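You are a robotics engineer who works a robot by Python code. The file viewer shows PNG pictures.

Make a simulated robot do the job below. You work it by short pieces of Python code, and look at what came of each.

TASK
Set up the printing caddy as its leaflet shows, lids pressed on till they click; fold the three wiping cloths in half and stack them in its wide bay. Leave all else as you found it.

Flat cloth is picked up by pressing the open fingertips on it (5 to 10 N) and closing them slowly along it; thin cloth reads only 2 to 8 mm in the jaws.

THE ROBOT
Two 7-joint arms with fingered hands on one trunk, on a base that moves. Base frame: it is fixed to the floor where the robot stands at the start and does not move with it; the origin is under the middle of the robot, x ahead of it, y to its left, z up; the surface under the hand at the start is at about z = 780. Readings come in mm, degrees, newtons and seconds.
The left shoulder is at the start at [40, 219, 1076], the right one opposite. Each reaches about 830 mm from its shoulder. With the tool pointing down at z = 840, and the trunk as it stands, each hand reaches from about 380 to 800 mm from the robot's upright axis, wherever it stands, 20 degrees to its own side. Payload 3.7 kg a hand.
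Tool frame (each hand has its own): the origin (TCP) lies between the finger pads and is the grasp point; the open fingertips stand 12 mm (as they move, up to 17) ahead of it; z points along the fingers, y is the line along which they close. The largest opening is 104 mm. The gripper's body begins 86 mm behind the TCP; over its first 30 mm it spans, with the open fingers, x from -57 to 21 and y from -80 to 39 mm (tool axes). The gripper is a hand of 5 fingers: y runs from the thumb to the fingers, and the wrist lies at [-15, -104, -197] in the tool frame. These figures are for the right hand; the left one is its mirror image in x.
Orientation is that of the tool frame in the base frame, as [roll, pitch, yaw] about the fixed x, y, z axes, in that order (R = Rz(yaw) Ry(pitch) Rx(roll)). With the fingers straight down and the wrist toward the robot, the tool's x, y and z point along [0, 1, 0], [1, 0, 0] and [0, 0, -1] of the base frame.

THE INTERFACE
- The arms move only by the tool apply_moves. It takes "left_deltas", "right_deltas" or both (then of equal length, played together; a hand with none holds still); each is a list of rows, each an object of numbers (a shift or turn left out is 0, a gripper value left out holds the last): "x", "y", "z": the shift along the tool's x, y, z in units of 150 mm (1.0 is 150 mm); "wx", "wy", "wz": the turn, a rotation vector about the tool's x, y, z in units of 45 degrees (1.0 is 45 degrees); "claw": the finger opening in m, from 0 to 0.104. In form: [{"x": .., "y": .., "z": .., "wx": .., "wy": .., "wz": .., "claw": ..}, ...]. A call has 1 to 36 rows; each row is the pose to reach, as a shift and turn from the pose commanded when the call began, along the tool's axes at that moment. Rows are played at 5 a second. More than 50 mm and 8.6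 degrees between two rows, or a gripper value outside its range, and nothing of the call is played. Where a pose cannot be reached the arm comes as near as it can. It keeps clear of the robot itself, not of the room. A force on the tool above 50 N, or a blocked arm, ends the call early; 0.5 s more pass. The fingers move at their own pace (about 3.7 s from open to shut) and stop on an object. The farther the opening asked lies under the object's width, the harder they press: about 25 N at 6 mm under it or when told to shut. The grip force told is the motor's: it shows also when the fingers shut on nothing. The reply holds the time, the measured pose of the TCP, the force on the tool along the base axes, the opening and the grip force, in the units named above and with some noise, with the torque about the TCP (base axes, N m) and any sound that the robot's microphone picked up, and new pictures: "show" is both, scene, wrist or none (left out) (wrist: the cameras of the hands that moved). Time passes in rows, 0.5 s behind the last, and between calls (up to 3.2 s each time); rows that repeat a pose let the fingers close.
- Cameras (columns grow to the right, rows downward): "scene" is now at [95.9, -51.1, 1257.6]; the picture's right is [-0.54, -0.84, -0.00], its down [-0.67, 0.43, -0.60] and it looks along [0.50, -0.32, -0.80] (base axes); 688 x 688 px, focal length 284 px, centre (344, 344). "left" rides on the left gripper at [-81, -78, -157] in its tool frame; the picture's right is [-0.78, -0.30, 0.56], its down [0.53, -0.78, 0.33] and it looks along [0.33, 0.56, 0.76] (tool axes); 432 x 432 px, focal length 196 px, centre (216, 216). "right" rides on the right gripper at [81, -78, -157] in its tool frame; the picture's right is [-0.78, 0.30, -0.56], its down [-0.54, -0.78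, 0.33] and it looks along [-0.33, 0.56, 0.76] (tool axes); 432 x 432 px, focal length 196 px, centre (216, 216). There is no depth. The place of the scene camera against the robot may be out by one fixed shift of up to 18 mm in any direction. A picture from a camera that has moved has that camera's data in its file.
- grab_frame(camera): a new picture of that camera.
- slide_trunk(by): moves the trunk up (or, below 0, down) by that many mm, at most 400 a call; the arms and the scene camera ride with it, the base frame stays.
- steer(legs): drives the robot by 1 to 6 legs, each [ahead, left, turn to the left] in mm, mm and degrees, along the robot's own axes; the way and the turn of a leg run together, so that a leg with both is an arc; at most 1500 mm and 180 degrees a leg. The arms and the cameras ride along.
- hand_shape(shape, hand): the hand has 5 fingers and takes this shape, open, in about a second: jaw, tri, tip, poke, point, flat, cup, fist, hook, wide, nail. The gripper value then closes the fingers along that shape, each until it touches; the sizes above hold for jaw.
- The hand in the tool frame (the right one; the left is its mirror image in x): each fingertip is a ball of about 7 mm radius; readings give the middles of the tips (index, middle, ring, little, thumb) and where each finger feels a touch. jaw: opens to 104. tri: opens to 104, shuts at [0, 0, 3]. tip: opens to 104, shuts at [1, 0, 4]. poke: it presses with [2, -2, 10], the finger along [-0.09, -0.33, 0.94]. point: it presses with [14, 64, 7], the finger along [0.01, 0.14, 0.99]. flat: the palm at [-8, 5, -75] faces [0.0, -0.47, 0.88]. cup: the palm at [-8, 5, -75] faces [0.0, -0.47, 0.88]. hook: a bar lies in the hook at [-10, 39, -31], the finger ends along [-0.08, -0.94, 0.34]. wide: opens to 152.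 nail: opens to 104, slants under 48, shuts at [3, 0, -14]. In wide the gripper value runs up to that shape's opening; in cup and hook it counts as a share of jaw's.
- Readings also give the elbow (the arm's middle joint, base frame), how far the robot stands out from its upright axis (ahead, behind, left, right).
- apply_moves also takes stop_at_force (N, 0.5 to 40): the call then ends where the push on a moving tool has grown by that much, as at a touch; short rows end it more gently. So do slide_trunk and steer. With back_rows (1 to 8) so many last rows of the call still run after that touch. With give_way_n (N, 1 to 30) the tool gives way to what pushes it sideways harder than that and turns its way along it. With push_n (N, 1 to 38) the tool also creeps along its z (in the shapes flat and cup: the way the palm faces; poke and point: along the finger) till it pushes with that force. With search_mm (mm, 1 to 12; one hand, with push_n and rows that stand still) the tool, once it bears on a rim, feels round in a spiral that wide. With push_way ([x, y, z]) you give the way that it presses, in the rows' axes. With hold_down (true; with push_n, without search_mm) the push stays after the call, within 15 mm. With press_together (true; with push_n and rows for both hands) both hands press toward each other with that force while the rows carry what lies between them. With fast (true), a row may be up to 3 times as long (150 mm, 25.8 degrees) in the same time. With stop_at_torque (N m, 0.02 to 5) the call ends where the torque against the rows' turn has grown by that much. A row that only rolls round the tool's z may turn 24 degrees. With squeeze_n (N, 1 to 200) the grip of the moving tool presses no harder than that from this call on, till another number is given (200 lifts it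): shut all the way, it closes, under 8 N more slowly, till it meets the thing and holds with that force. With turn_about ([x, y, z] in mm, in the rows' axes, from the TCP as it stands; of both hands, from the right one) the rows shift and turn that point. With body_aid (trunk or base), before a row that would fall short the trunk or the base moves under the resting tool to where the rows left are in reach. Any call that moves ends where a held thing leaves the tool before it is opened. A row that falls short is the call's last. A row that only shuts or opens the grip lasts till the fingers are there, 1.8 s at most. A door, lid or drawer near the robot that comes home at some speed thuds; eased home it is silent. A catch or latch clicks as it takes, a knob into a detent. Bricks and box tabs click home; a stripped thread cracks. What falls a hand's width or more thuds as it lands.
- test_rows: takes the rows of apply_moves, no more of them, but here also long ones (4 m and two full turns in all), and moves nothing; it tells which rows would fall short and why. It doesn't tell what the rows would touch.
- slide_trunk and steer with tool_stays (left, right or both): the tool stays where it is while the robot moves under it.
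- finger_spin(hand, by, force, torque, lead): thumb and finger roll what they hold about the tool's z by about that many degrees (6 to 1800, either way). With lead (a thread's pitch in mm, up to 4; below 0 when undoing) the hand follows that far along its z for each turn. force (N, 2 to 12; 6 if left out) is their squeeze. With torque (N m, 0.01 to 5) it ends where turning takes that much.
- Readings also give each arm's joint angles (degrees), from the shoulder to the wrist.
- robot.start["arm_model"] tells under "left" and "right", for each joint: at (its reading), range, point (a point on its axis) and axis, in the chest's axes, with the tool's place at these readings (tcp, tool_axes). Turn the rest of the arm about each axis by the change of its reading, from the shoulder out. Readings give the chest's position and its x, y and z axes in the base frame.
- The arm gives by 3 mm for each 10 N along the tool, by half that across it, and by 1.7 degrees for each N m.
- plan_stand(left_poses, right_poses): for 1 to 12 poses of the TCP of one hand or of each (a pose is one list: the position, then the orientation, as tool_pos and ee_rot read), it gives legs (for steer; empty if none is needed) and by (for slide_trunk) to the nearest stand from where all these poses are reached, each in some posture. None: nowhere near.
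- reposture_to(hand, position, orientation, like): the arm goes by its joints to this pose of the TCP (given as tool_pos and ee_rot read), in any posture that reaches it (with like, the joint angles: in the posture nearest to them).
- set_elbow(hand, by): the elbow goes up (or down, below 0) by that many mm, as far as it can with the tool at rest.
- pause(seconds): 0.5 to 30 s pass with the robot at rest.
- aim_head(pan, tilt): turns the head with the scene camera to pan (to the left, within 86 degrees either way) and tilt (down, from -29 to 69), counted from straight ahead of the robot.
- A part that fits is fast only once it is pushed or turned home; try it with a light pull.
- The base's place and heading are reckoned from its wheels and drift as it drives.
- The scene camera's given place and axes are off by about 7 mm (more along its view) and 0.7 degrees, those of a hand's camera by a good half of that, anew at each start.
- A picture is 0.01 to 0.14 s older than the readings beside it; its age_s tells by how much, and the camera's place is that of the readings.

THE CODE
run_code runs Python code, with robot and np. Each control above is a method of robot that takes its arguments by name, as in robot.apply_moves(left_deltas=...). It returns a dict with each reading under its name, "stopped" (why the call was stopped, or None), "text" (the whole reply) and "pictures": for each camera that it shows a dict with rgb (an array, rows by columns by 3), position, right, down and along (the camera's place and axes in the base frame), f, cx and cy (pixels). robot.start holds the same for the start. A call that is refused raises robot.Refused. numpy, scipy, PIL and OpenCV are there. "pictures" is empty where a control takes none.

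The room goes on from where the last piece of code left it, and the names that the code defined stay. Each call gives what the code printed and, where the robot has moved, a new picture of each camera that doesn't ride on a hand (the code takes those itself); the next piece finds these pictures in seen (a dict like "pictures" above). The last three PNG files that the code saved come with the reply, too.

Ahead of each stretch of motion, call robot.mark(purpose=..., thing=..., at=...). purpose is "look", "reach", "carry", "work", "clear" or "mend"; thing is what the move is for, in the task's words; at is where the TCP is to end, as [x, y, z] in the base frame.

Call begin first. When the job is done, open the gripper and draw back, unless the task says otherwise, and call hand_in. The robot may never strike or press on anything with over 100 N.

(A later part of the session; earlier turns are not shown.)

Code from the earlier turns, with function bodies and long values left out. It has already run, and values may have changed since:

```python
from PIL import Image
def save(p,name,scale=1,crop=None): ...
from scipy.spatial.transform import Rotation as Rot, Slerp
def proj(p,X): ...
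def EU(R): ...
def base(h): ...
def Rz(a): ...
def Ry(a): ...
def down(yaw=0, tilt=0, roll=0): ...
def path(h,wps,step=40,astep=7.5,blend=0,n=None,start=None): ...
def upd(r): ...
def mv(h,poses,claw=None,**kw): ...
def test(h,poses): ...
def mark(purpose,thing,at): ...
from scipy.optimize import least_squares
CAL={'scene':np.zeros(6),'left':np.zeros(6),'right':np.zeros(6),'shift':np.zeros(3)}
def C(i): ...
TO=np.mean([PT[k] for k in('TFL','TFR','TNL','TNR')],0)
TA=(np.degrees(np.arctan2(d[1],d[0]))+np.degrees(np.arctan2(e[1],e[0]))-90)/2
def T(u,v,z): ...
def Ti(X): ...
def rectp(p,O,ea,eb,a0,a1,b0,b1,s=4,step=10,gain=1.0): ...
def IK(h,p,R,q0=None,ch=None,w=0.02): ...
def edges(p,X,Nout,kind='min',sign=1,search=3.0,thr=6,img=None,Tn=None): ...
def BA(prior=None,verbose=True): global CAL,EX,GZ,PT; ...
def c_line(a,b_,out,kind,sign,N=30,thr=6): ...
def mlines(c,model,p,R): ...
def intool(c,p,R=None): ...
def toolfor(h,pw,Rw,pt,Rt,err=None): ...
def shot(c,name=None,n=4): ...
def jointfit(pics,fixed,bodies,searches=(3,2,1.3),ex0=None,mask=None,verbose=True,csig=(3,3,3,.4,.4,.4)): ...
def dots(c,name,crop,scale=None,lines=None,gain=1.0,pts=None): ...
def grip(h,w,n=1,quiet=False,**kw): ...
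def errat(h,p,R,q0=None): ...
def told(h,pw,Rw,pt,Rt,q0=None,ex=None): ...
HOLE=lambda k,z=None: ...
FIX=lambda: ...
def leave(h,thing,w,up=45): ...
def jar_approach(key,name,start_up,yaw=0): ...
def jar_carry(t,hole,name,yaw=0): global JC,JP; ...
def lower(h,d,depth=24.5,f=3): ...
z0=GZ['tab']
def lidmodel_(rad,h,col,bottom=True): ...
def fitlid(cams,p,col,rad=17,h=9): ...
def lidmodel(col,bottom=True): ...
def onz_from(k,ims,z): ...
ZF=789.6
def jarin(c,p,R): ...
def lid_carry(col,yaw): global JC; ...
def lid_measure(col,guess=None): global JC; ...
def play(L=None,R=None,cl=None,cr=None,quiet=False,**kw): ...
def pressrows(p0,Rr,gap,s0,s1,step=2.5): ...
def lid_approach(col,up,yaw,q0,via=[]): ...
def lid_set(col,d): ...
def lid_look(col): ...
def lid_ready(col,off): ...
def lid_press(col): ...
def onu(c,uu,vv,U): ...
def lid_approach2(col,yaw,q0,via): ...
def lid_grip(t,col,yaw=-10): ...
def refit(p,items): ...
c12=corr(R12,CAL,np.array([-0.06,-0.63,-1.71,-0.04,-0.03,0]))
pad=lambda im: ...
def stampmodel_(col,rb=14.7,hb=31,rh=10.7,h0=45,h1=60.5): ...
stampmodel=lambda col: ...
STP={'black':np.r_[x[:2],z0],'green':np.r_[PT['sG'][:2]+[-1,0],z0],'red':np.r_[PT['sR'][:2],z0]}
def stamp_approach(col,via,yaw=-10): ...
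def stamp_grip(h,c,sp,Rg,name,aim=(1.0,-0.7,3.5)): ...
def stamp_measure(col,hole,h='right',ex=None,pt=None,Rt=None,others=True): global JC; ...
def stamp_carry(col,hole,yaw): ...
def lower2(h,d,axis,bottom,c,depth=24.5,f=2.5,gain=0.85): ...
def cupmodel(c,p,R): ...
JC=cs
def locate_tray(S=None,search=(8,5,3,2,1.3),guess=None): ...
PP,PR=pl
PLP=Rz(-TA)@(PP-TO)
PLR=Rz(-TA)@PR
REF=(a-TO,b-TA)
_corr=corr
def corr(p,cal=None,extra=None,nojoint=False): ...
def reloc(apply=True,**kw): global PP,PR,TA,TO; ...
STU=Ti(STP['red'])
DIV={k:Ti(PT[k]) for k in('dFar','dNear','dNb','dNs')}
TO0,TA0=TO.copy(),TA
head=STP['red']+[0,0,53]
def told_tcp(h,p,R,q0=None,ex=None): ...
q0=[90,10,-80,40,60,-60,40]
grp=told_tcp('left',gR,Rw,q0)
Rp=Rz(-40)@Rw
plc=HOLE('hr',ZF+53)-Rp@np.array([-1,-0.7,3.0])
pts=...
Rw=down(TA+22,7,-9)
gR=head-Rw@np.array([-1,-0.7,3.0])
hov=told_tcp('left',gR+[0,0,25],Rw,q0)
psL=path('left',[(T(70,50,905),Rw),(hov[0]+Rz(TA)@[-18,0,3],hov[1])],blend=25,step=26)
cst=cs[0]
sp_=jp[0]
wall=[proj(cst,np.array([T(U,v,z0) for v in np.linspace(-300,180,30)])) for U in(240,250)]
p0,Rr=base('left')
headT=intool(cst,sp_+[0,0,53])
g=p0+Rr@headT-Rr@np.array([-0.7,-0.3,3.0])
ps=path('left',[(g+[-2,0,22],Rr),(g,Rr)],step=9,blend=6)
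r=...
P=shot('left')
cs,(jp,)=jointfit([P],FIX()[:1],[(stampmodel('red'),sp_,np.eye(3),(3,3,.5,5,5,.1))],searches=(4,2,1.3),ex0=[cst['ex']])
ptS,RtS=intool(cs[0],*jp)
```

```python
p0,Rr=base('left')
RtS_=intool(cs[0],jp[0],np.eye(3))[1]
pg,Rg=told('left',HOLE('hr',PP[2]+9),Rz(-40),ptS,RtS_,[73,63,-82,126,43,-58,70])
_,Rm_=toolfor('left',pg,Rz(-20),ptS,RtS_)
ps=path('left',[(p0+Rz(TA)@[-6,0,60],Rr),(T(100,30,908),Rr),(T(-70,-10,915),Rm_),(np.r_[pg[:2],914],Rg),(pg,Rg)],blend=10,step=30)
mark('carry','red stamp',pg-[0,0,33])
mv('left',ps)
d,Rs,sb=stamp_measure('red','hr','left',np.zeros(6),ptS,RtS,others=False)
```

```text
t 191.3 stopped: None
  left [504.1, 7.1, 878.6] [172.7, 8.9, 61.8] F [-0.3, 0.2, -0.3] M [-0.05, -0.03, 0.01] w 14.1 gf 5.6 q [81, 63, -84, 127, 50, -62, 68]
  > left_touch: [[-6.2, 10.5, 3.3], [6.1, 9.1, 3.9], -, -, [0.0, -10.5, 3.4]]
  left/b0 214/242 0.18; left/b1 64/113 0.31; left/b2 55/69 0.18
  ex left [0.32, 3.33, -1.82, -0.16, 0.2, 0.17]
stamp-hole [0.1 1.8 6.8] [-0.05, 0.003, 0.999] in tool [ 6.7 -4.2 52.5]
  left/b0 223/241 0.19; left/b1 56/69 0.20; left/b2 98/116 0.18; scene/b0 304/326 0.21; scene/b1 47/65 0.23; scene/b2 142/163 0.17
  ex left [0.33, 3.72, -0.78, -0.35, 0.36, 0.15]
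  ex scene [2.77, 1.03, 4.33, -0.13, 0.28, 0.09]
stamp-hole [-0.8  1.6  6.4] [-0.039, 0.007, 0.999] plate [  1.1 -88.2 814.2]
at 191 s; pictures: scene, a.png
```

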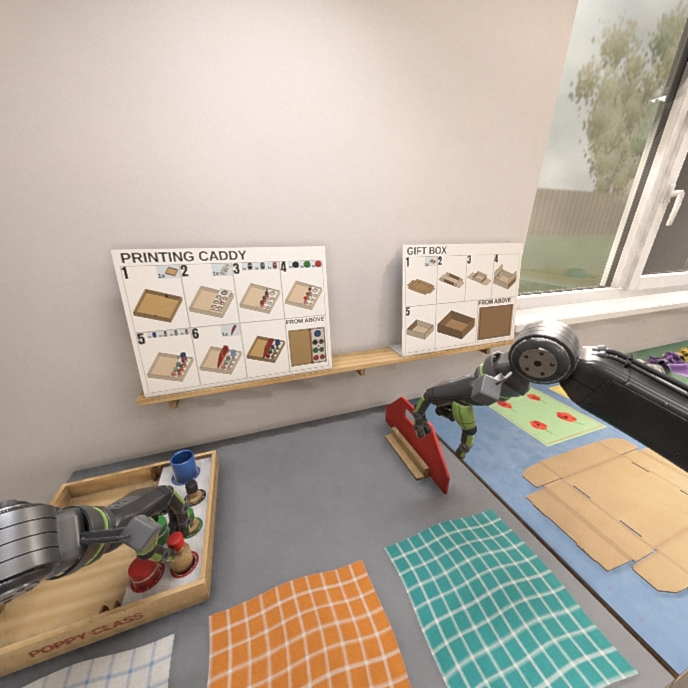

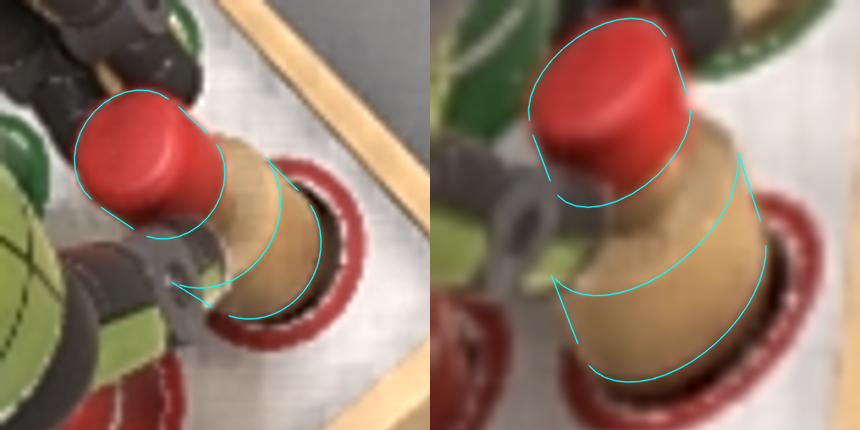

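```python
ok=lower2('left',np.array([-0.6,1.6,6.5]),[-0.04,0.005,1],sb,JC[0])
T0=lambda u,v,z:np.array([TO0[0],TO0[1],0])+Rz(TA0)@np.array([u,v,z],float)
print(DIV)
R15=shot('right'); S15=shot('scene')
ims=[rectp(C(i),T0(0,-623,0),-Rz(TA0)[:,0],[0,0,1],-190,150,765,935,3,20,gain=1.2) for i in('S1','S0')]
Image.fromarray(np.vstack(ims)).save('a.png')
save(R15,'b.png',2.3)
```

```text
t 194.1 stopped: stopped in row 10 (left hand): the force on the tool changed by as much as was asked; the commanded pose now lies on the row's line, as far along as the tool got
  left [506.4, 5.0, 848.0] [174.6, 9.4, 62.1] F [-0.4, 0.1, 0.5] M [0.02, -0.01, 0.03] w 16.2 gf 6.1 q [77, 62, -85, 124, 48, -59, 68]
  > left_touch: [[-5.6, 10.6, 3.8], [6.4, 10.0, 4.4], -, -, [0.3, -9.5, 2.7]]
sank 31.5 expected 31.0
{'dFar': array([  84.9, -627.3,  911.7]), 'dNear': array([ -49.1, -623.8,  916.7]), 'dNb': array([-121.8, -625.5,  788. ]), 'dNs': array([-121.3, -626.3,  834.4])}
at 194 s; pictures: scene, a.png, b.png
```

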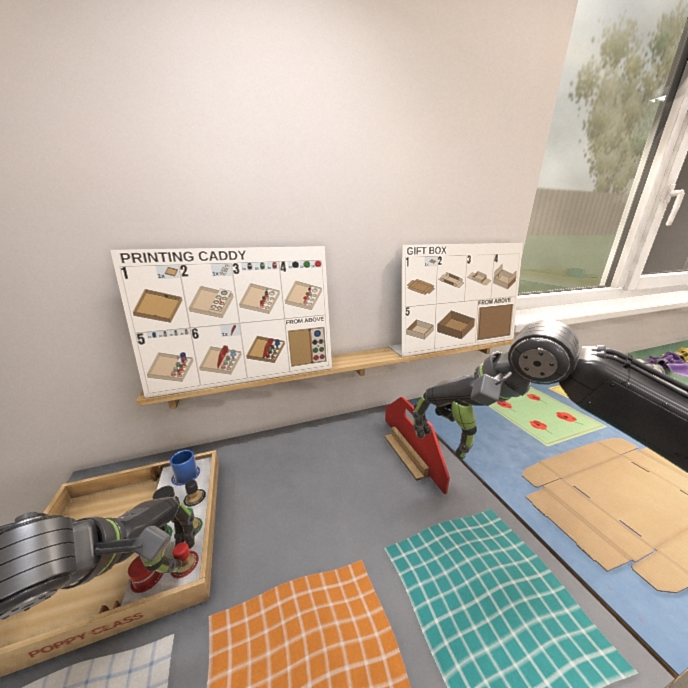

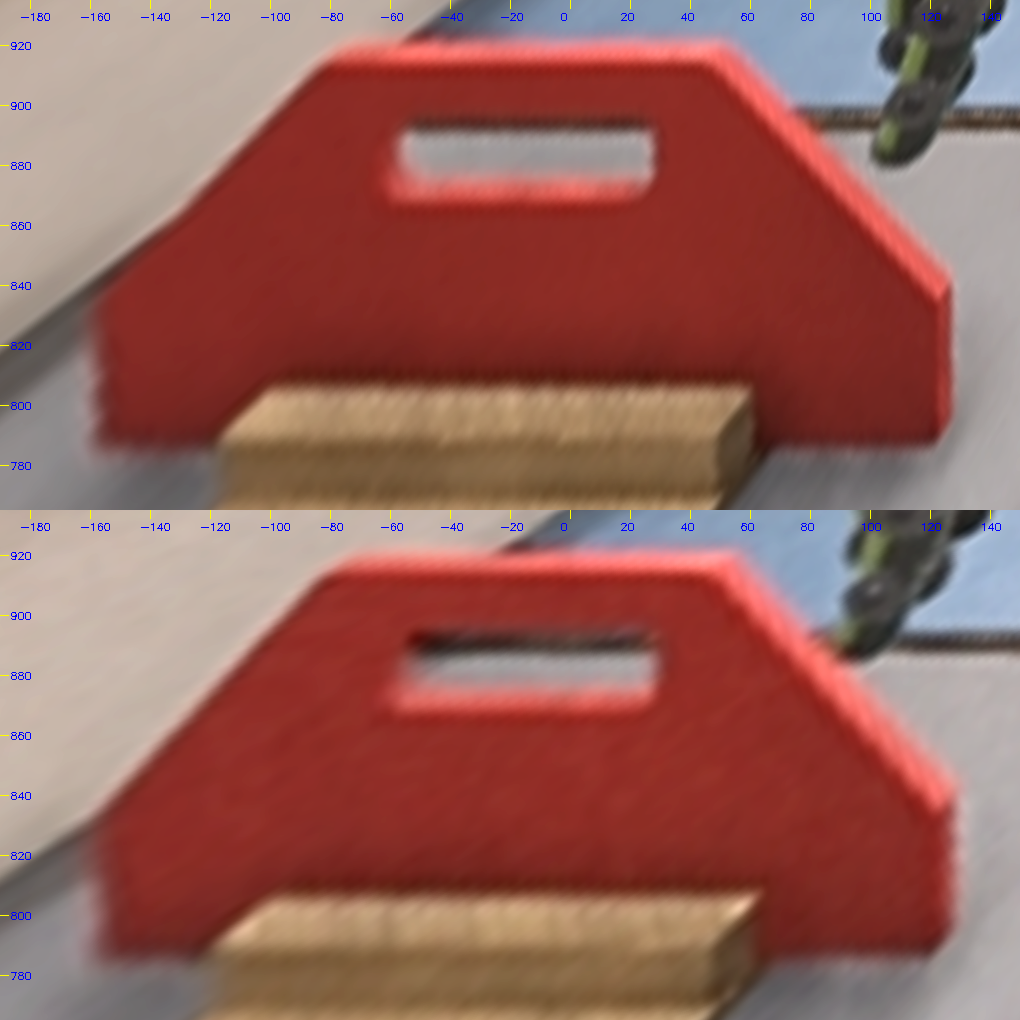

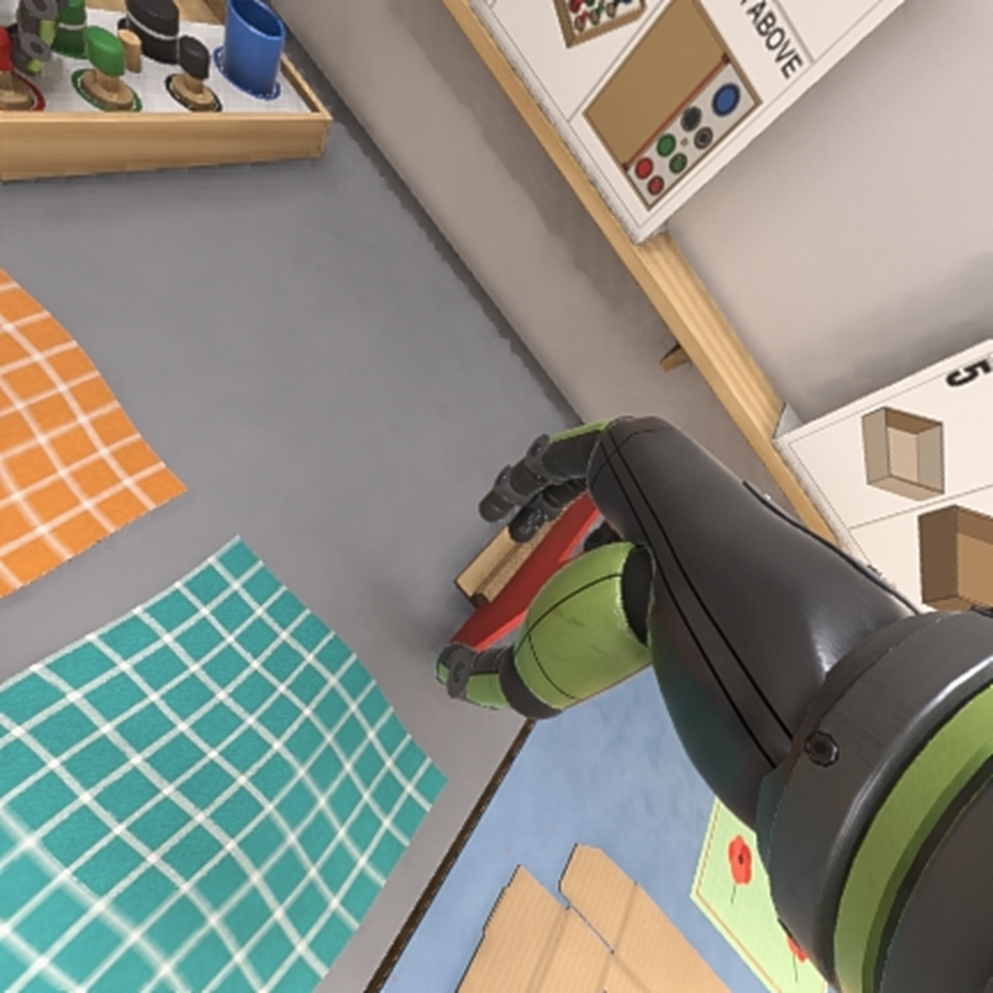

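```python
def divmodel_(L=140.5,hs=47,Lt=65,H=127,th=6,Ls=42,s0=82,s1=109):
    def m(c,p,R):
        d=R.T@(c['position']-p); side=np.sign(d[1]); out=[]
        V=[(-L,0),(-L,hs),(-Lt,H),(Lt,H),(L,hs),(L,0)]; W=[(-Ls,s0),(Ls,s0),(Ls,s1),(-Ls,s1)]
        for poly,trim in((V,3),(W,6)):
            for i in range(len(poly)):
                a=np.array(poly[i],float); b=np.array(poly[(i+1)%len(poly)],float); t=(b-a)/np.linalg.norm(b-a); n=np.array([-t[1],0,t[0]])
                a=a+trim*t; b=b-trim*t
                vis=(d-[a[0],0,a[1]])@n>0; N=[10,18,20,18,10,36][i] if poly is V else [12,4,12,4][i]
                if vis:
                    out.append(c_line([a[0],-side*th/2,a[1]],[b[0],-side*th/2,b[1]],n,'red',-1,N,5))
                    if n[2]>0.3: out.append(c_line([a[0],side*th/2,a[1]],[b[0],side*th/2,b[1]],n,(lambda a_:a_[...,0]),1,N,6))
                else: out.append(c_line([a[0],side*th/2,a[1]],[b[0],side*th/2,b[1]],n,'red',-1,N,5))
        return out
    return m
cams=[C('S1'),C('S0'),c12,C('R1'),C('R5'),C('R9')]
x=np.array([18,-626,786,0, 140.5,47,65,127,6,42,82,109])
pose=lambda y:(T0(y[0],y[1],y[2]),Rz(TA0+y[3]))
for s in(3,2,1.3):
    D=[]
    for c in cams:
        p_,R_=pose(x)
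        for i,m in enumerate(divmodel_(*x[4:])(c,p_,R_)):
            e,n,ok,_=edges(c,p_+m['X']@R_.T,m['N']@R_.T,m['kind'],m['sign'],s,m['thr'],None,m['T']@R_.T); D.append((id(c),i,e,n,ok))
    def f(y):
        p_,R_=pose(y); M={id(c):(c,divmodel_(*y[4:])(c,p_,R_)) for c in cams}
        return np.concatenate([((proj(M[k][0],p_+M[k][1][i]['X']@R_.T)-e)*n).sum(1)[ok] for k,i,e,n,ok in D])
    so=least_squares(f,x,loss='cauchy',f_scale=.3); x=so.x
print(np.round(x,1).tolist(),(np.abs(so.fun)<.5).mean(),len(so.fun))
DP=x[4:]; divmodel=divmodel_(*DP); DU=x[:4].copy()
zb=(DP[3]+DP[7])/2
for beta in(32,38,44):
    Rd=Rz(TA)@Ry(-beta)@down(90)
    gp=T(DU[0],DU[1],DU[2]+zb)-Rd@np.array([0,0,3.5]); pl_=T(0,-24.3,ZF+zb)-Rd@np.array([0,0,3.5])
    print(beta,IK('right',gp,Rd,[80,70,-80,40,90,-60,-30]),IK('right',pl_,Rd,[90,0,-80,50,90,-60,0]))
    test('right',[(gp+[-20,0,45],Rd),(gp,Rd),(gp+[0,0,35],Rd),(gp+[-15,0,90],Rd),(pl_+[0,0,88],Rd),(pl_+[0,0,40],Rd),(pl_,Rd)])
```

```text
[16.4, -625.4, 787.6, -0.1, 139.5, 48.9, 64.0, 128.2, 6.6, 46.4, 81.5, 108.0] 0.8692185007974481 627
32 (array([  83.9,   32.1,  -62. ,   29. ,  110.6,  -81.1, -117.9]), np.float64(0.04416654381451986)) (array([ 91.1, -21. , -89.8,  41.6,  93.5, -42.8, -49.7]), np.float64(2.938191873613048))
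right hand would fall short: row 5 (row 5: joint 2 at its end (1 is at the shoulder); short by 5.0 mm and 0.0 degrees; another posture of the arm reaches the last pose; with body_aid the robot looks for a place from which the rows are in reach)
right fingertips at the last pose, as now bent (base frame): [[623.0, 114.0, 902.0], [638.0, 110.0, 912.0], [614.0, 73.0, 970.0], [620.0, 71.0, 983.0], [618.0, 43.0, 908.0]]
38 (array([  79.2,   38.2,  -60. ,   41.3,  112.2,  -74.3, -117.3]), np.float64(0.02479890153699457)) (array([ 88.7, -18.7, -87.7,  48.6,  79.7, -40.6, -42.6]), np.float64(0.012184922749934907))
every row is in reach
right fingertips at the last pose, as now bent (base frame): [[624.0, 114.0, 902.0], [638.0, 110.0, 913.0], [607.0, 74.0, 969.0], [612.0, 72.0, 982.0], [618.0, 43.0, 908.0]]
44 (array([  74.8,   42.3,  -57.4,   49.5,  113.4,  -68.3, -119.1]), np.float64(0.020209215572492424)) (array([ 89.9, -16.3, -92.8,  55.6,  70.9, -35.2, -32.6]), np.float64(0.0062439728870665925))
every row is in reach
right fingertips at the last pose, as now bent (base frame): [[625.0, 114.0, 901.0], [637.0, 110.0, 913.0], [601.0, 75.0, 967.0], [604.0, 74.0, 980.0], [618.0, 43.0, 908.0]]
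at 194 s; pictures: scene
```

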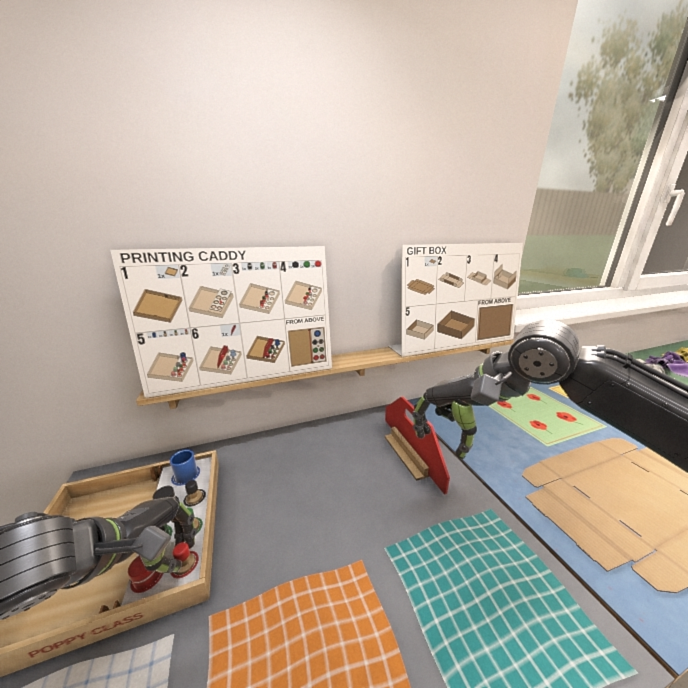

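```python
leave('left','red stamp',30,40)
beta=39; Rd=Rz(TA)@Ry(-beta)@down(90)
gp=T(DU[0],DU[1],DU[2]+zb)-Rd@np.array([0.3,0,4.0])
qd=[79,38,-60,41,112,-74,-117]
pre=told_tcp('right',gp+Rd@[0,0,-42],Rd,qd)
pL,RL=base('left'); obs=np.array([480,265,1000.])
mark('clear','red stamp',pL+[0,0,45])
mv('left',path('left',[(pL+[0,0,45],RL)],step=23),quiet=True)
psR=path('right',[(pre[0]+[-15,8,25],pre[1]),pre],blend=10,step=30)
psL=path('left',[(np.array([490,120,960.]),None),(obs,down(0))],blend=30,n=len(psR))
mark('reach','handle divider',gp)
r=play(L=psL,R=psR,cr=40)
P=shot('right'); S=shot('scene')
cs,(dv,)=jointfit([P],[(divmodel,T(*DU[:3]),Rz(TA+DU[3]))],[(lambda c,p,R:[],np.zeros(3),np.eye(3),(1,1,1,1,1,1))],searches=(7,5,3,2,1.3),csig=(4,4,3,.4,.4,.4))
cdv=cs[0]; bar=T(DU[0],DU[1],DU[2]+zb); print('bar in tool',intool(cdv,bar),(cdv['tR'].T@Rz(TA)[:,1]).round(3).tolist())
dots(cdv,'a.png',(0,100,432,432),2.8,lines=mlines(cdv,divmodel(cdv,T(*DU[:3]),Rz(TA)),T(*DU[:3]),Rz(TA)))
```

```text
opened 30.7 [0.0, 0.3, 0.1]
t 200.3 stopped: None
  left [480.6, 265.8, 998.8] [179.9, 0.0, 90.1] F [-0.2, -0.2, -0.4] M [0.02, -0.06, 0.02] w 30.7 gf 0.0 q [92, 96, -65, 129, 78, -89, 51]
  right [507.7, -514.0, 936.8] [-179.5, 38.4, 169.7] F [-0.7, -0.3, 0.6] M [0.02, -0.05, 0.0] w 39.5 gf 0.0 q [78, 44, -57, 54, 110, -74, -110]
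  right/b0 97/133 0.20
  ex right [-3.79, 1.09, 0.62, 0.01, 0.12, -0.09]
bar in tool [-1.8 -0.3 49.2] [-0.003, 1.0, -0.0]
a.png origin 0 100 scale 2.8
at 200 s; pictures: scene, a.png
```

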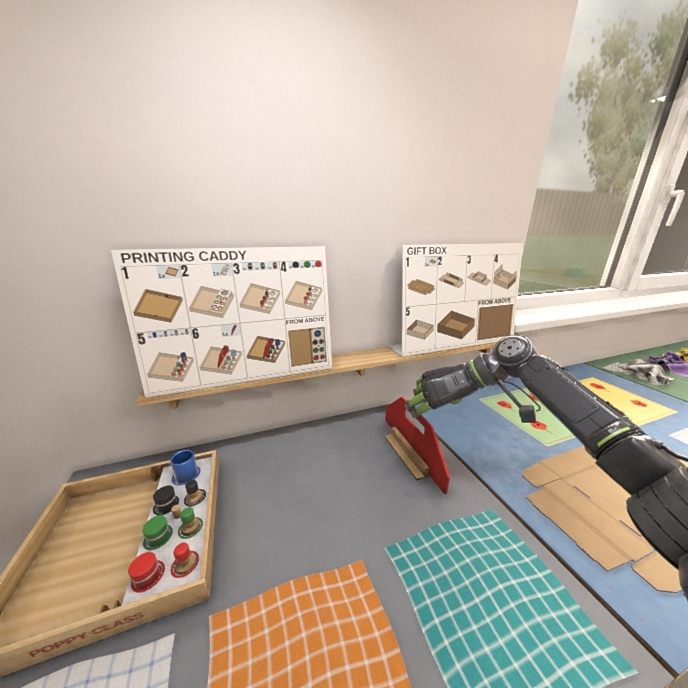

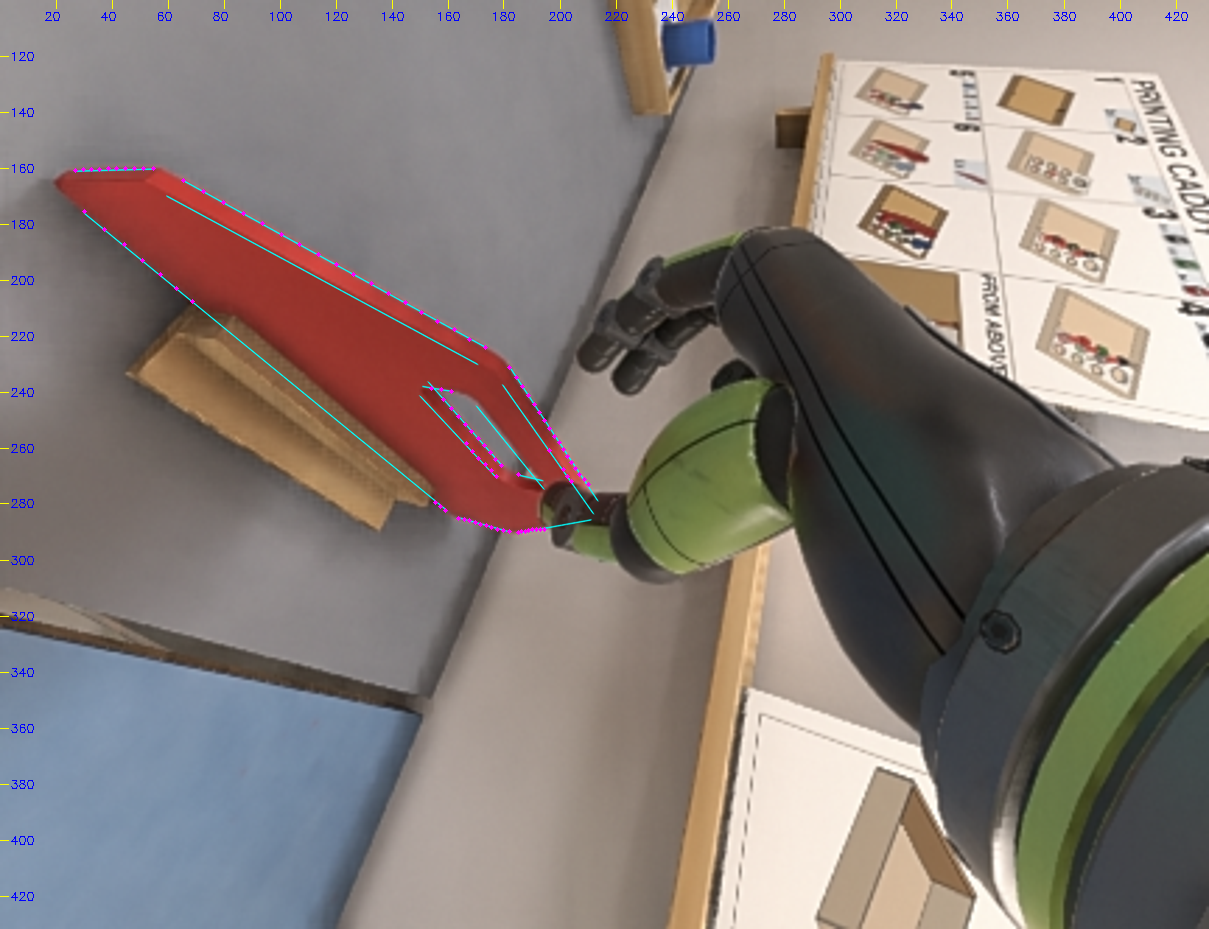

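```python
p0,Rr=base('right'); g=p0+Rr@(intool(cdv,bar)-np.array([0.3,0,4.0]))
mark('reach','handle divider',g)
ps=path('right',[(g,Rr)],step=16)
mv('right',ps,claw=[34,28,22][:len(ps)],quiet=True)
r=grip('right',0,squeeze_n=20)
if r['right_grasp_force']<15: r=grip('right',0,squeeze_n=20)
print(r['right_fingertips'])
P=shot('right')
cs,(dv,)=jointfit([P],[],[(divmodel,T(*DU[:3]),Rz(TA+DU[3]),(3,3,.5,2,.3,1))],searches=(5,3,2,1.3),csig=(.3,.3,.3,.05,.05,.05),ex0=[cdv['ex']])
ptD,RtD=intool(cs[0],*dv); print('bar in tool',ptD+RtD@[0,0,zb],RtD[:,1].round(3).tolist())
dots(cs[0],'a.png',(0,100,300,332),4,lines=mlines(cs[0],divmodel(cs[0],*dv),*dv))
```

```text
t 203.8 stopped: None
  right [535.6, -520.7, 902.6] [-179.5, 38.3, 169.8] F [-0.7, -0.1, 0.3] M [0.06, -0.09, 0.03] w 0.0 gf 20.3 q [78, 37, -57, 40, 109, -75, -118]
  > right_mean force: [-0.74, -0.26, 0.41]
  > right_touch: [[8.0, 2.3, 3.5], [-5.8, 2.3, 4.1], -, -, [1.4, -4.3, 2.9]]
[[7.5, 6.2, 3.9], [-6.2, 6.1, 4.2], [-25.2, -6.7, -64.1], [-36.1, -5.9, -69.7], [0.9, -9.6, 3.4]]
  right/b0 85/122 0.16
  ex right [-0.02, 0.03, 0.02, 0.0, -0.0, 0.0]
bar in tool [ 0.3 -1.9  3.4] [-0.015, 1.0, 0.002]
a.png origin 0 100 scale 4
at 204 s; pictures: scene, a.png
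```

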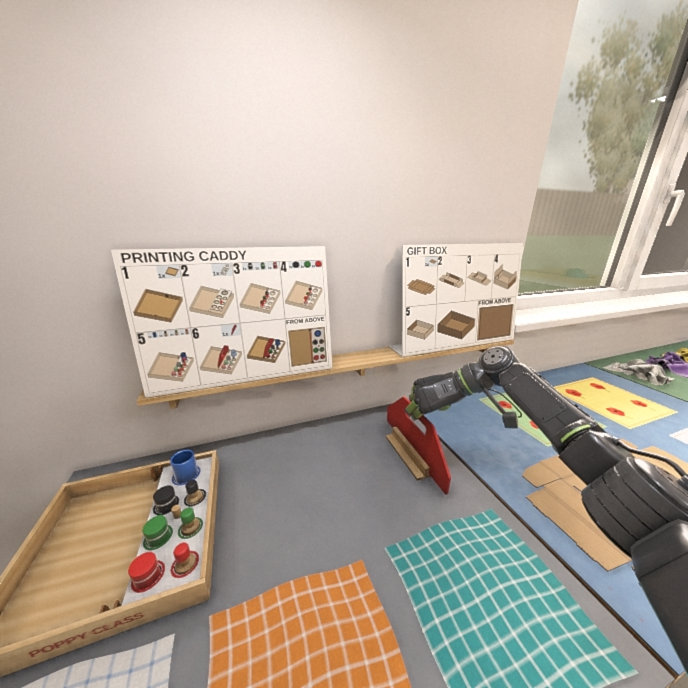

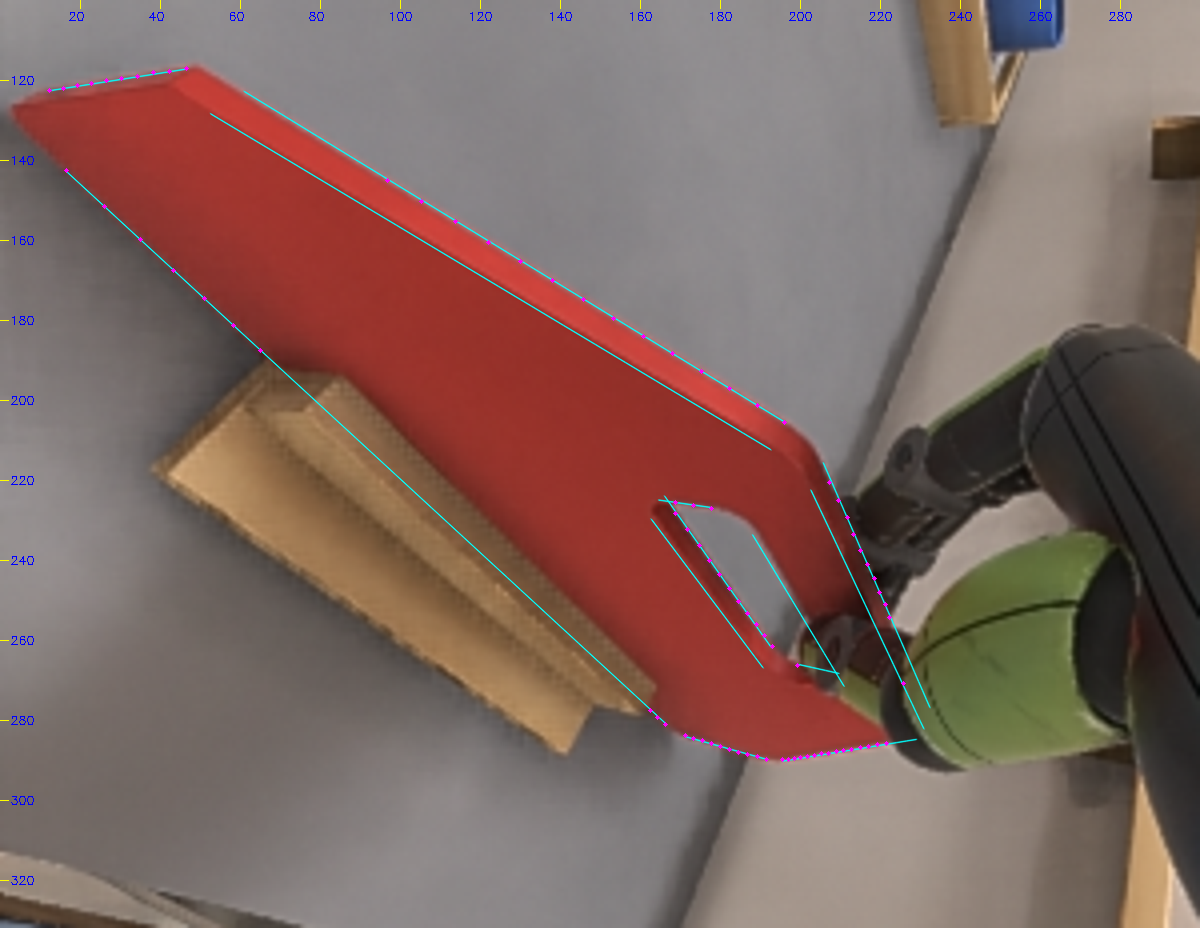

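```python
DP2=DP.copy(); DP2[4]=5.8; DP2[7]+=1.5; divmodel=divmodel_(*DP2)
p0,Rr=base('right')
mark('carry','handle divider',T(0,-24.3,ZF+zb))
r=mv('right',[(p0+[0,0,s],Rr) for s in(4,12,22,34)])
P=shot('right'); c=corr(P,CAL,cdv['ex'])
cs,(dv,)=jointfit([P],[],[(divmodel,c['tp']+c['tR']@ptD,c['tR']@RtD,(8,8,3,5,5,5))],searches=(8,5,3,2,1.3),csig=(.05,.05,.05,.01,.01,.01),ex0=[cdv['ex']])
ptD,RtD=intool(cs[0],*dv); print('bar in tool',ptD+RtD@[0,0,zb],'pose',Ti(dv[0]),EU(Rz(-TA)@dv[1]))
dots(cs[0],'a.png',(0,80,300,332),3.5,lines=mlines(cs[0],divmodel(cs[0],*dv),*dv))
```

```text
t 205.1 stopped: None
  right [535.7, -520.5, 936.2] [-179.5, 38.3, 169.8] F [-1.1, -0.3, -0.6] M [0.02, -0.1, -0.01] w 0.0 gf 20.0 q [82, 37, -56, 40, 108, -77, -115]
  > right_touch: [[8.2, 2.5, 4.2], [-7.6, 2.1, 4.0], -, -, [-0.2, -3.9, 2.7]]
  right/b0 132/146 0.17
  ex right [-0.0, 0.0, 0.0, 0.0, 0.0, 0.0]
bar in tool [ 0.3 -1.7  2.9] pose [  19.8 -631.7  821.4] [-1.3 -0.6 -2.5]
a.png origin 0 80 scale 3.5
at 205 s; pictures: scene, a.png
```

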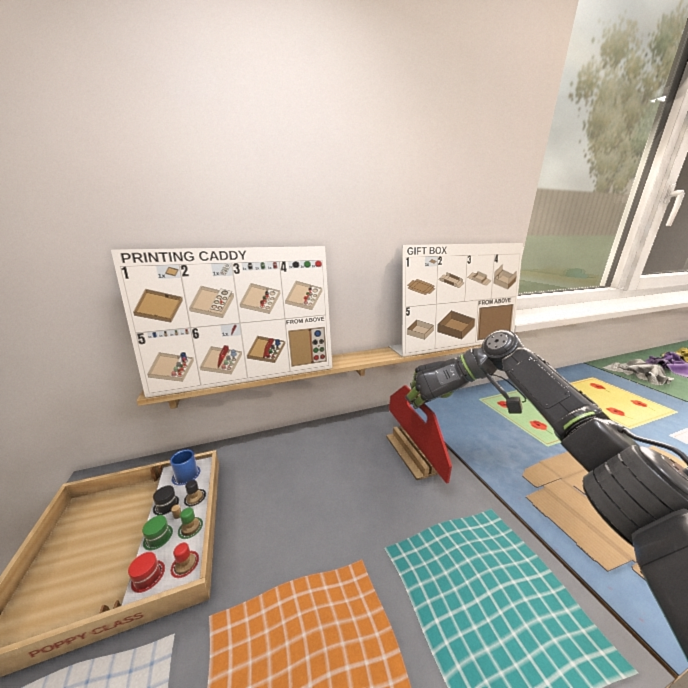

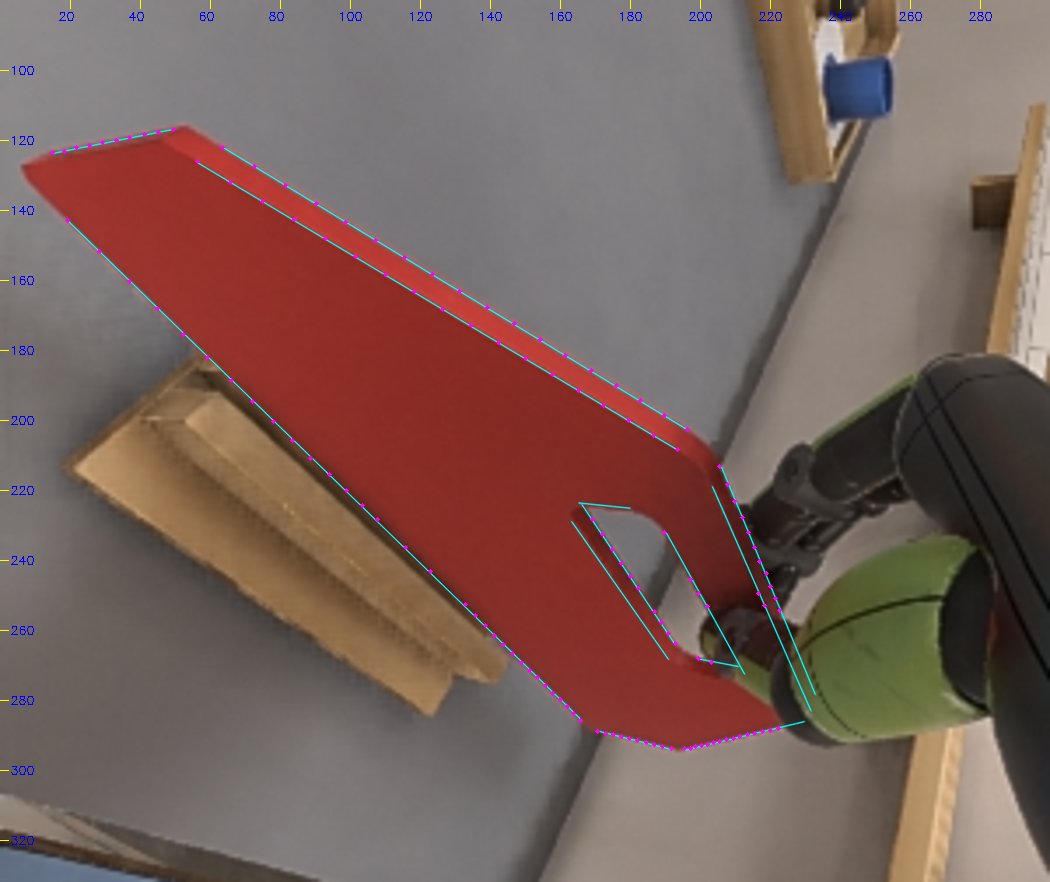

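```python
def ease(h,wps,n,blend=20,start=None):
    dense=path(h,wps,n=400,blend=blend,start=start); t=np.arange(1,n+1)/n
    a=0.22; v=np.clip(np.minimum(t-0.5/n,1-t+0.5/n)/a,0,1)*0.8+0.2; s=np.cumsum(v)/v.sum()
    return [dense[min(399,max(0,int(round(x*400))-1))] for x in s]
qp=[89,-18,-88,49,80,-40,-42]
hi1=told('right',T(-4,-590,880),Rz(TA),ptD,RtD,qd); hi2=told('right',T(-4,-20,880),Rz(TA),ptD,RtD,qp); lo=told('right',T(0,-23,838),Rz(TA),ptD,RtD,qp)
ps=ease('right',[hi1,hi2,lo],28,blend=14)
print(max(np.linalg.norm(ps[i+1][0]-ps[i][0]) for i in range(len(ps)-1)))
t_=test('right',ps)
if 'every row is in reach' in t_['text']:
    r=mv('right',ps)
    def div_measure(ex0=None):
        global JC,ptD,RtD
        P=shot('right'); S=shot('scene'); L=shot('left'); c=corr(P,CAL,None if ex0 is None else ex0[0])
        cs,(dv,)=jointfit([P],[],[(divmodel,c['tp']+c['tR']@ptD,c['tR']@RtD,(8,8,3,5,5,5))],searches=(6,4,2,1.3),csig=(.05,.05,.05,.01,.01,.01),ex0=None if ex0 is None else ex0[:1],verbose=False)
        ptD,RtD=intool(cs[0],*dv); print('in hand: bar',ptD+RtD@[0,0,zb],'pose by arm',Ti(dv[0]),EU(Rz(-TA)@dv[1]))
        cs,(dv,)=jointfit([P,S,L],FIX(),[(divmodel,dv[0],dv[1],(5,5,5,2,2,2))],searches=(5,3,2,1.3),ex0=ex0)
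        print('pose',Ti(dv[0]),np.round(EU(Rz(-TA)@dv[1]),2).tolist(),'ends',Ti(dv[0]+dv[1]@[-139.5,0,0]),Ti(dv[0]+dv[1]@[139.5,0,0])); JC=cs
        dots(cs[0],'a.png',(0,60,300,340),3.2); dots(cs[1],'b.png',(40,400,240,640),4); dots(cs[2],'c.png',(230,20,432,260),4)
        return dv
    dv=div_measure()
```

```text
30.50689962579815
every row is in reach
right fingertips at the last pose, as now bent (base frame): [[622.0, 86.0, 949.0], [633.0, 83.0, 958.0], [603.0, 76.0, 1024.0], [609.0, 73.0, 1035.0], [624.0, 69.0, 954.0]]
t 211.6 stopped: None
  right [624.9, 78.9, 956.6] [178.7, 38.5, 171.4] F [-0.7, -0.3, -0.4] M [0.01, -0.06, 0.0] w 0.0 gf 19.8 q [94, -18, -86, 47, 88, -42, -49]
  > right_touch: [[9.2, 1.0, 4.3], [-7.2, 2.1, 4.2], -, -, [0.0, -4.2, 2.9]]
in hand: bar [ 0.3 -2.2  2.8] pose by arm [ -6.3 -35.7 839.8] [-5.5  3.   4.7]
  right/b0 235/246 0.18; right/b1 120/134 0.22; right/b2 118/142 0.20; scene/b0 299/342 0.23; scene/b1 194/212 0.24; scene/b2 89/105 0.21; left/b0 323/345 0.16; left/b1 96/111 0.24; left/b2 92/98 0.22
  ex right [-1.5, 3.21, -0.86, 0.11, 0.12, 0.08]
  ex scene [2.73, -0.02, -0.25, -0.01, 0.08, 0.11]
  ex left [-1.13, 3.15, -1.78, -0.12, -0.1, 0.04]
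pose [ -8.3 -32.3 838.7] [-5.4, 3.13, 4.75] ends [-147.1  -43.9  846.3] [130.6 -20.8 831.1]
a.png origin 0 60 scale 3.2
b.png origin 40 400 scale 4
c.png origin 230 20 scale 4
at 212 s; pictures: scene, a.png, b.png, c.png
```

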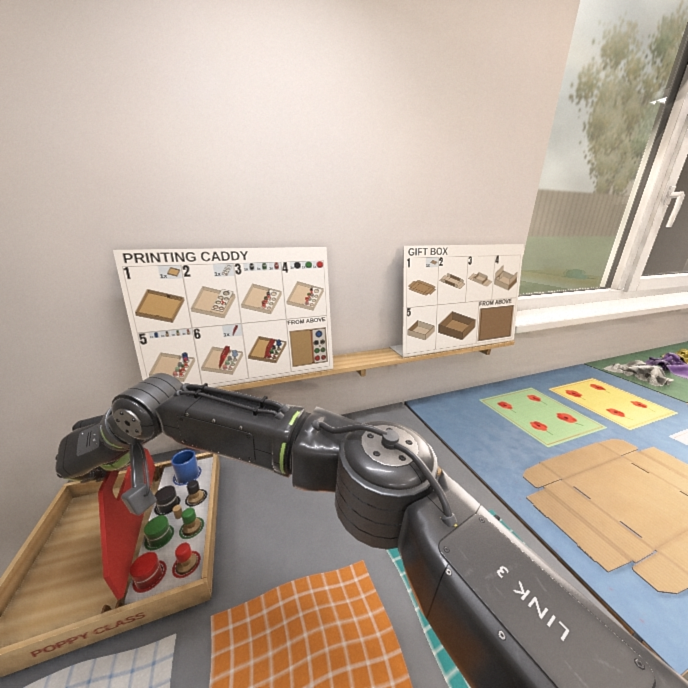

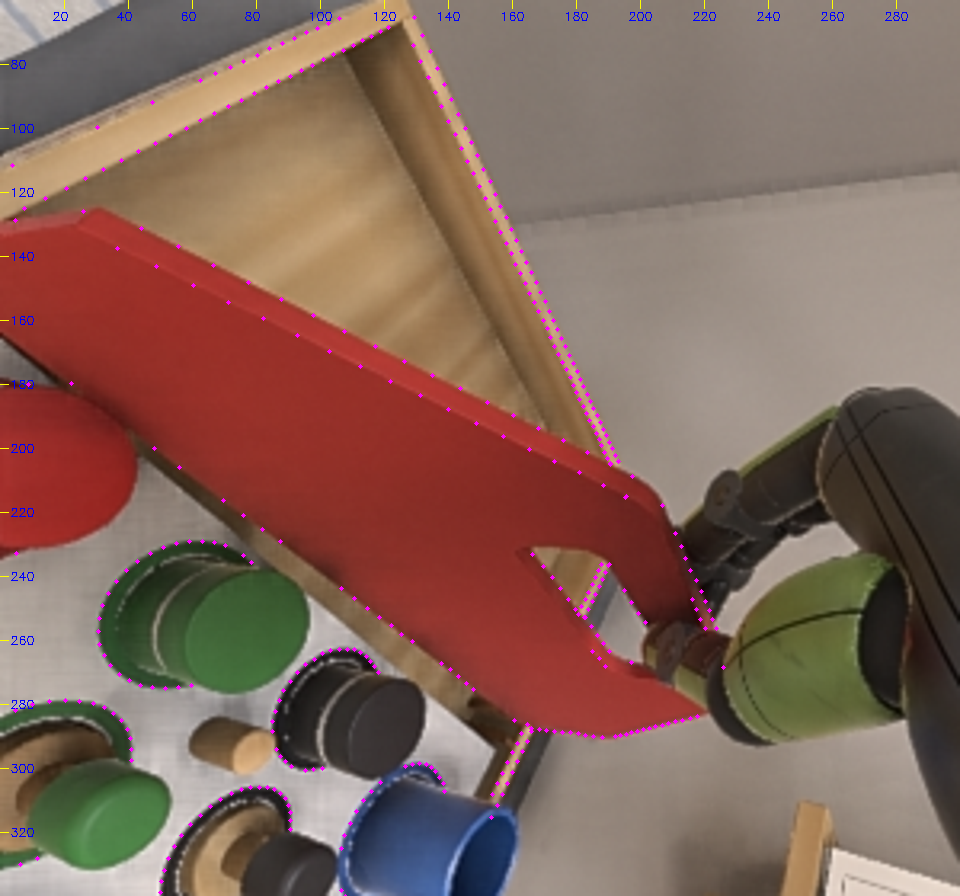

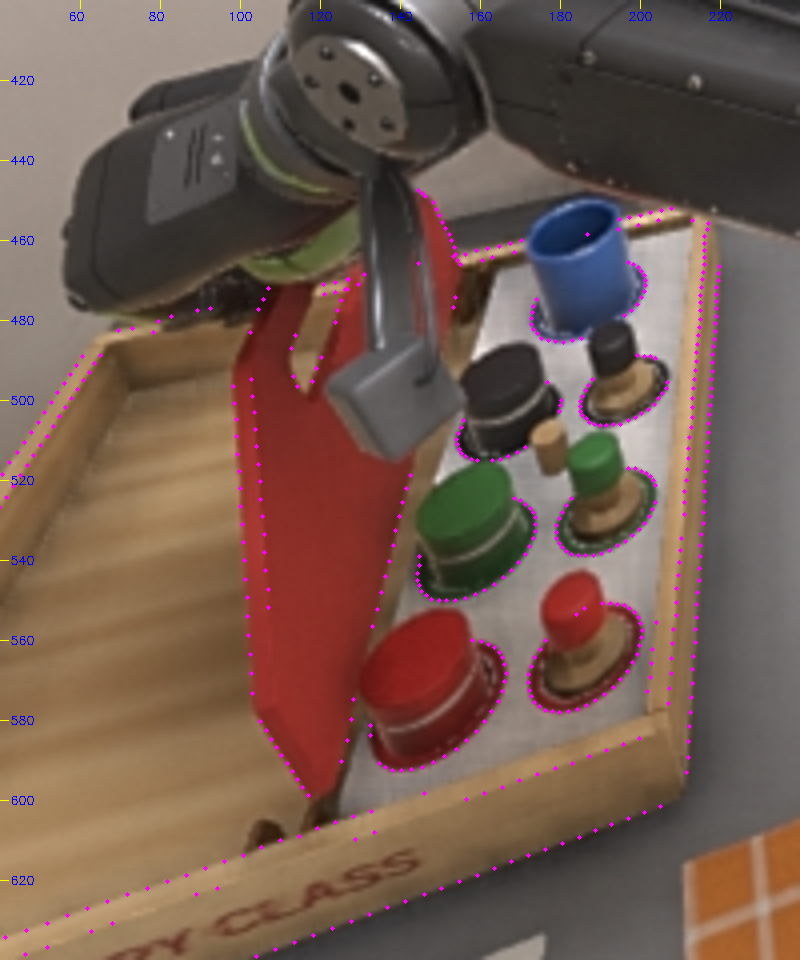

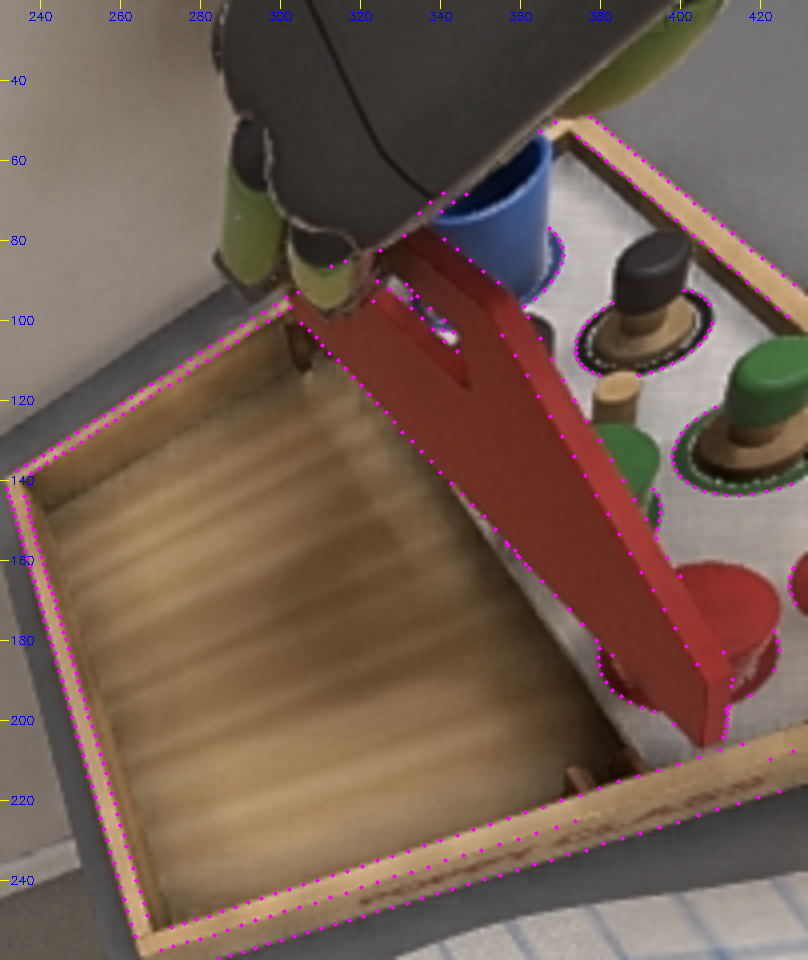

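```python
def correct(h,c,pw,Rw,pt_,Rt_,g=1.0):
    p0,Rr=base(h); Q=Rot.from_rotvec(g*Rot.from_matrix(Rt_@Rw.T).as_rotvec()).as_matrix(); arm=c['tp']-pw
    return p0+(pt_+Q@arm-c['tp']),Q@Rr
tp_=correct('right',JC[0],dv[0],dv[1],T(0,-24.3,834),Rz(TA))
p0,Rr=base('right'); print(tp_[0]-p0,EU(tp_[1]))
ps=path('right',[(tp_[0]+[0,0,4],tp_[1]),tp_],step=5,astep=2)
t_=test('right',ps+[(tp_[0]-[0,0,45],tp_[1])])
if 'every row is in reach' in t_['text']:
    r=mv('right',ps)
    dv=div_measure([c_['ex'] for c_ in JC])
```

```text
[ 2.1 -4.1 -3.9] [171.4  41.  161.7]
every row is in reach
right fingertips at the last pose, as now bent (base frame): [[624.0, 81.0, 900.0], [635.0, 80.0, 910.0], [600.0, 69.0, 973.0], [605.0, 64.0, 985.0], [627.0, 65.0, 905.0]]
t 213.1 stopped: None
  right [626.3, 74.4, 953.4] [171.3, 40.8, 161.6] F [-0.6, -0.4, -0.5] M [0.0, -0.03, 0.02] w 0.0 gf 19.5 q [94, -14, -92, 56, 78, -34, -30]
  > right_touch: [[9.0, 0.9, 3.8], [-5.8, 2.3, 4.1], -, -, [0.0, -3.9, 3.2]]
in hand: bar [ 0.6 -2.2  3.1] pose by arm [ -1.7 -29.4 834.8] [-0.5  1.2  0.2]
  right/b0 232/239 0.19; right/b1 111/123 0.21; right/b2 123/140 0.20; scene/b0 267/309 0.22; scene/b1 199/216 0.24; scene/b2 79/101 0.19; left/b0 303/320 0.16; left/b1 104/109 0.23; left/b2 100/104 0.20
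  ex right [-1.49, 3.18, -0.86, 0.12, 0.15, 0.05]
  ex scene [1.97, 0.15, -1.78, -0.0, -0.04, 0.08]
  ex left [-1.1, 2.94, -1.6, -0.07, -0.08, 0.04]
pose [ -4.1 -26.2 833.9] [-0.29, 1.32, 0.27] ends [-143.6  -26.8  837.1] [135.3 -25.5 830.7]
a.png origin 0 60 scale 3.2
b.png origin 40 400 scale 4
c.png origin 230 20 scale 4
at 213 s; pictures: scene, a.png, b.png, c.png
```

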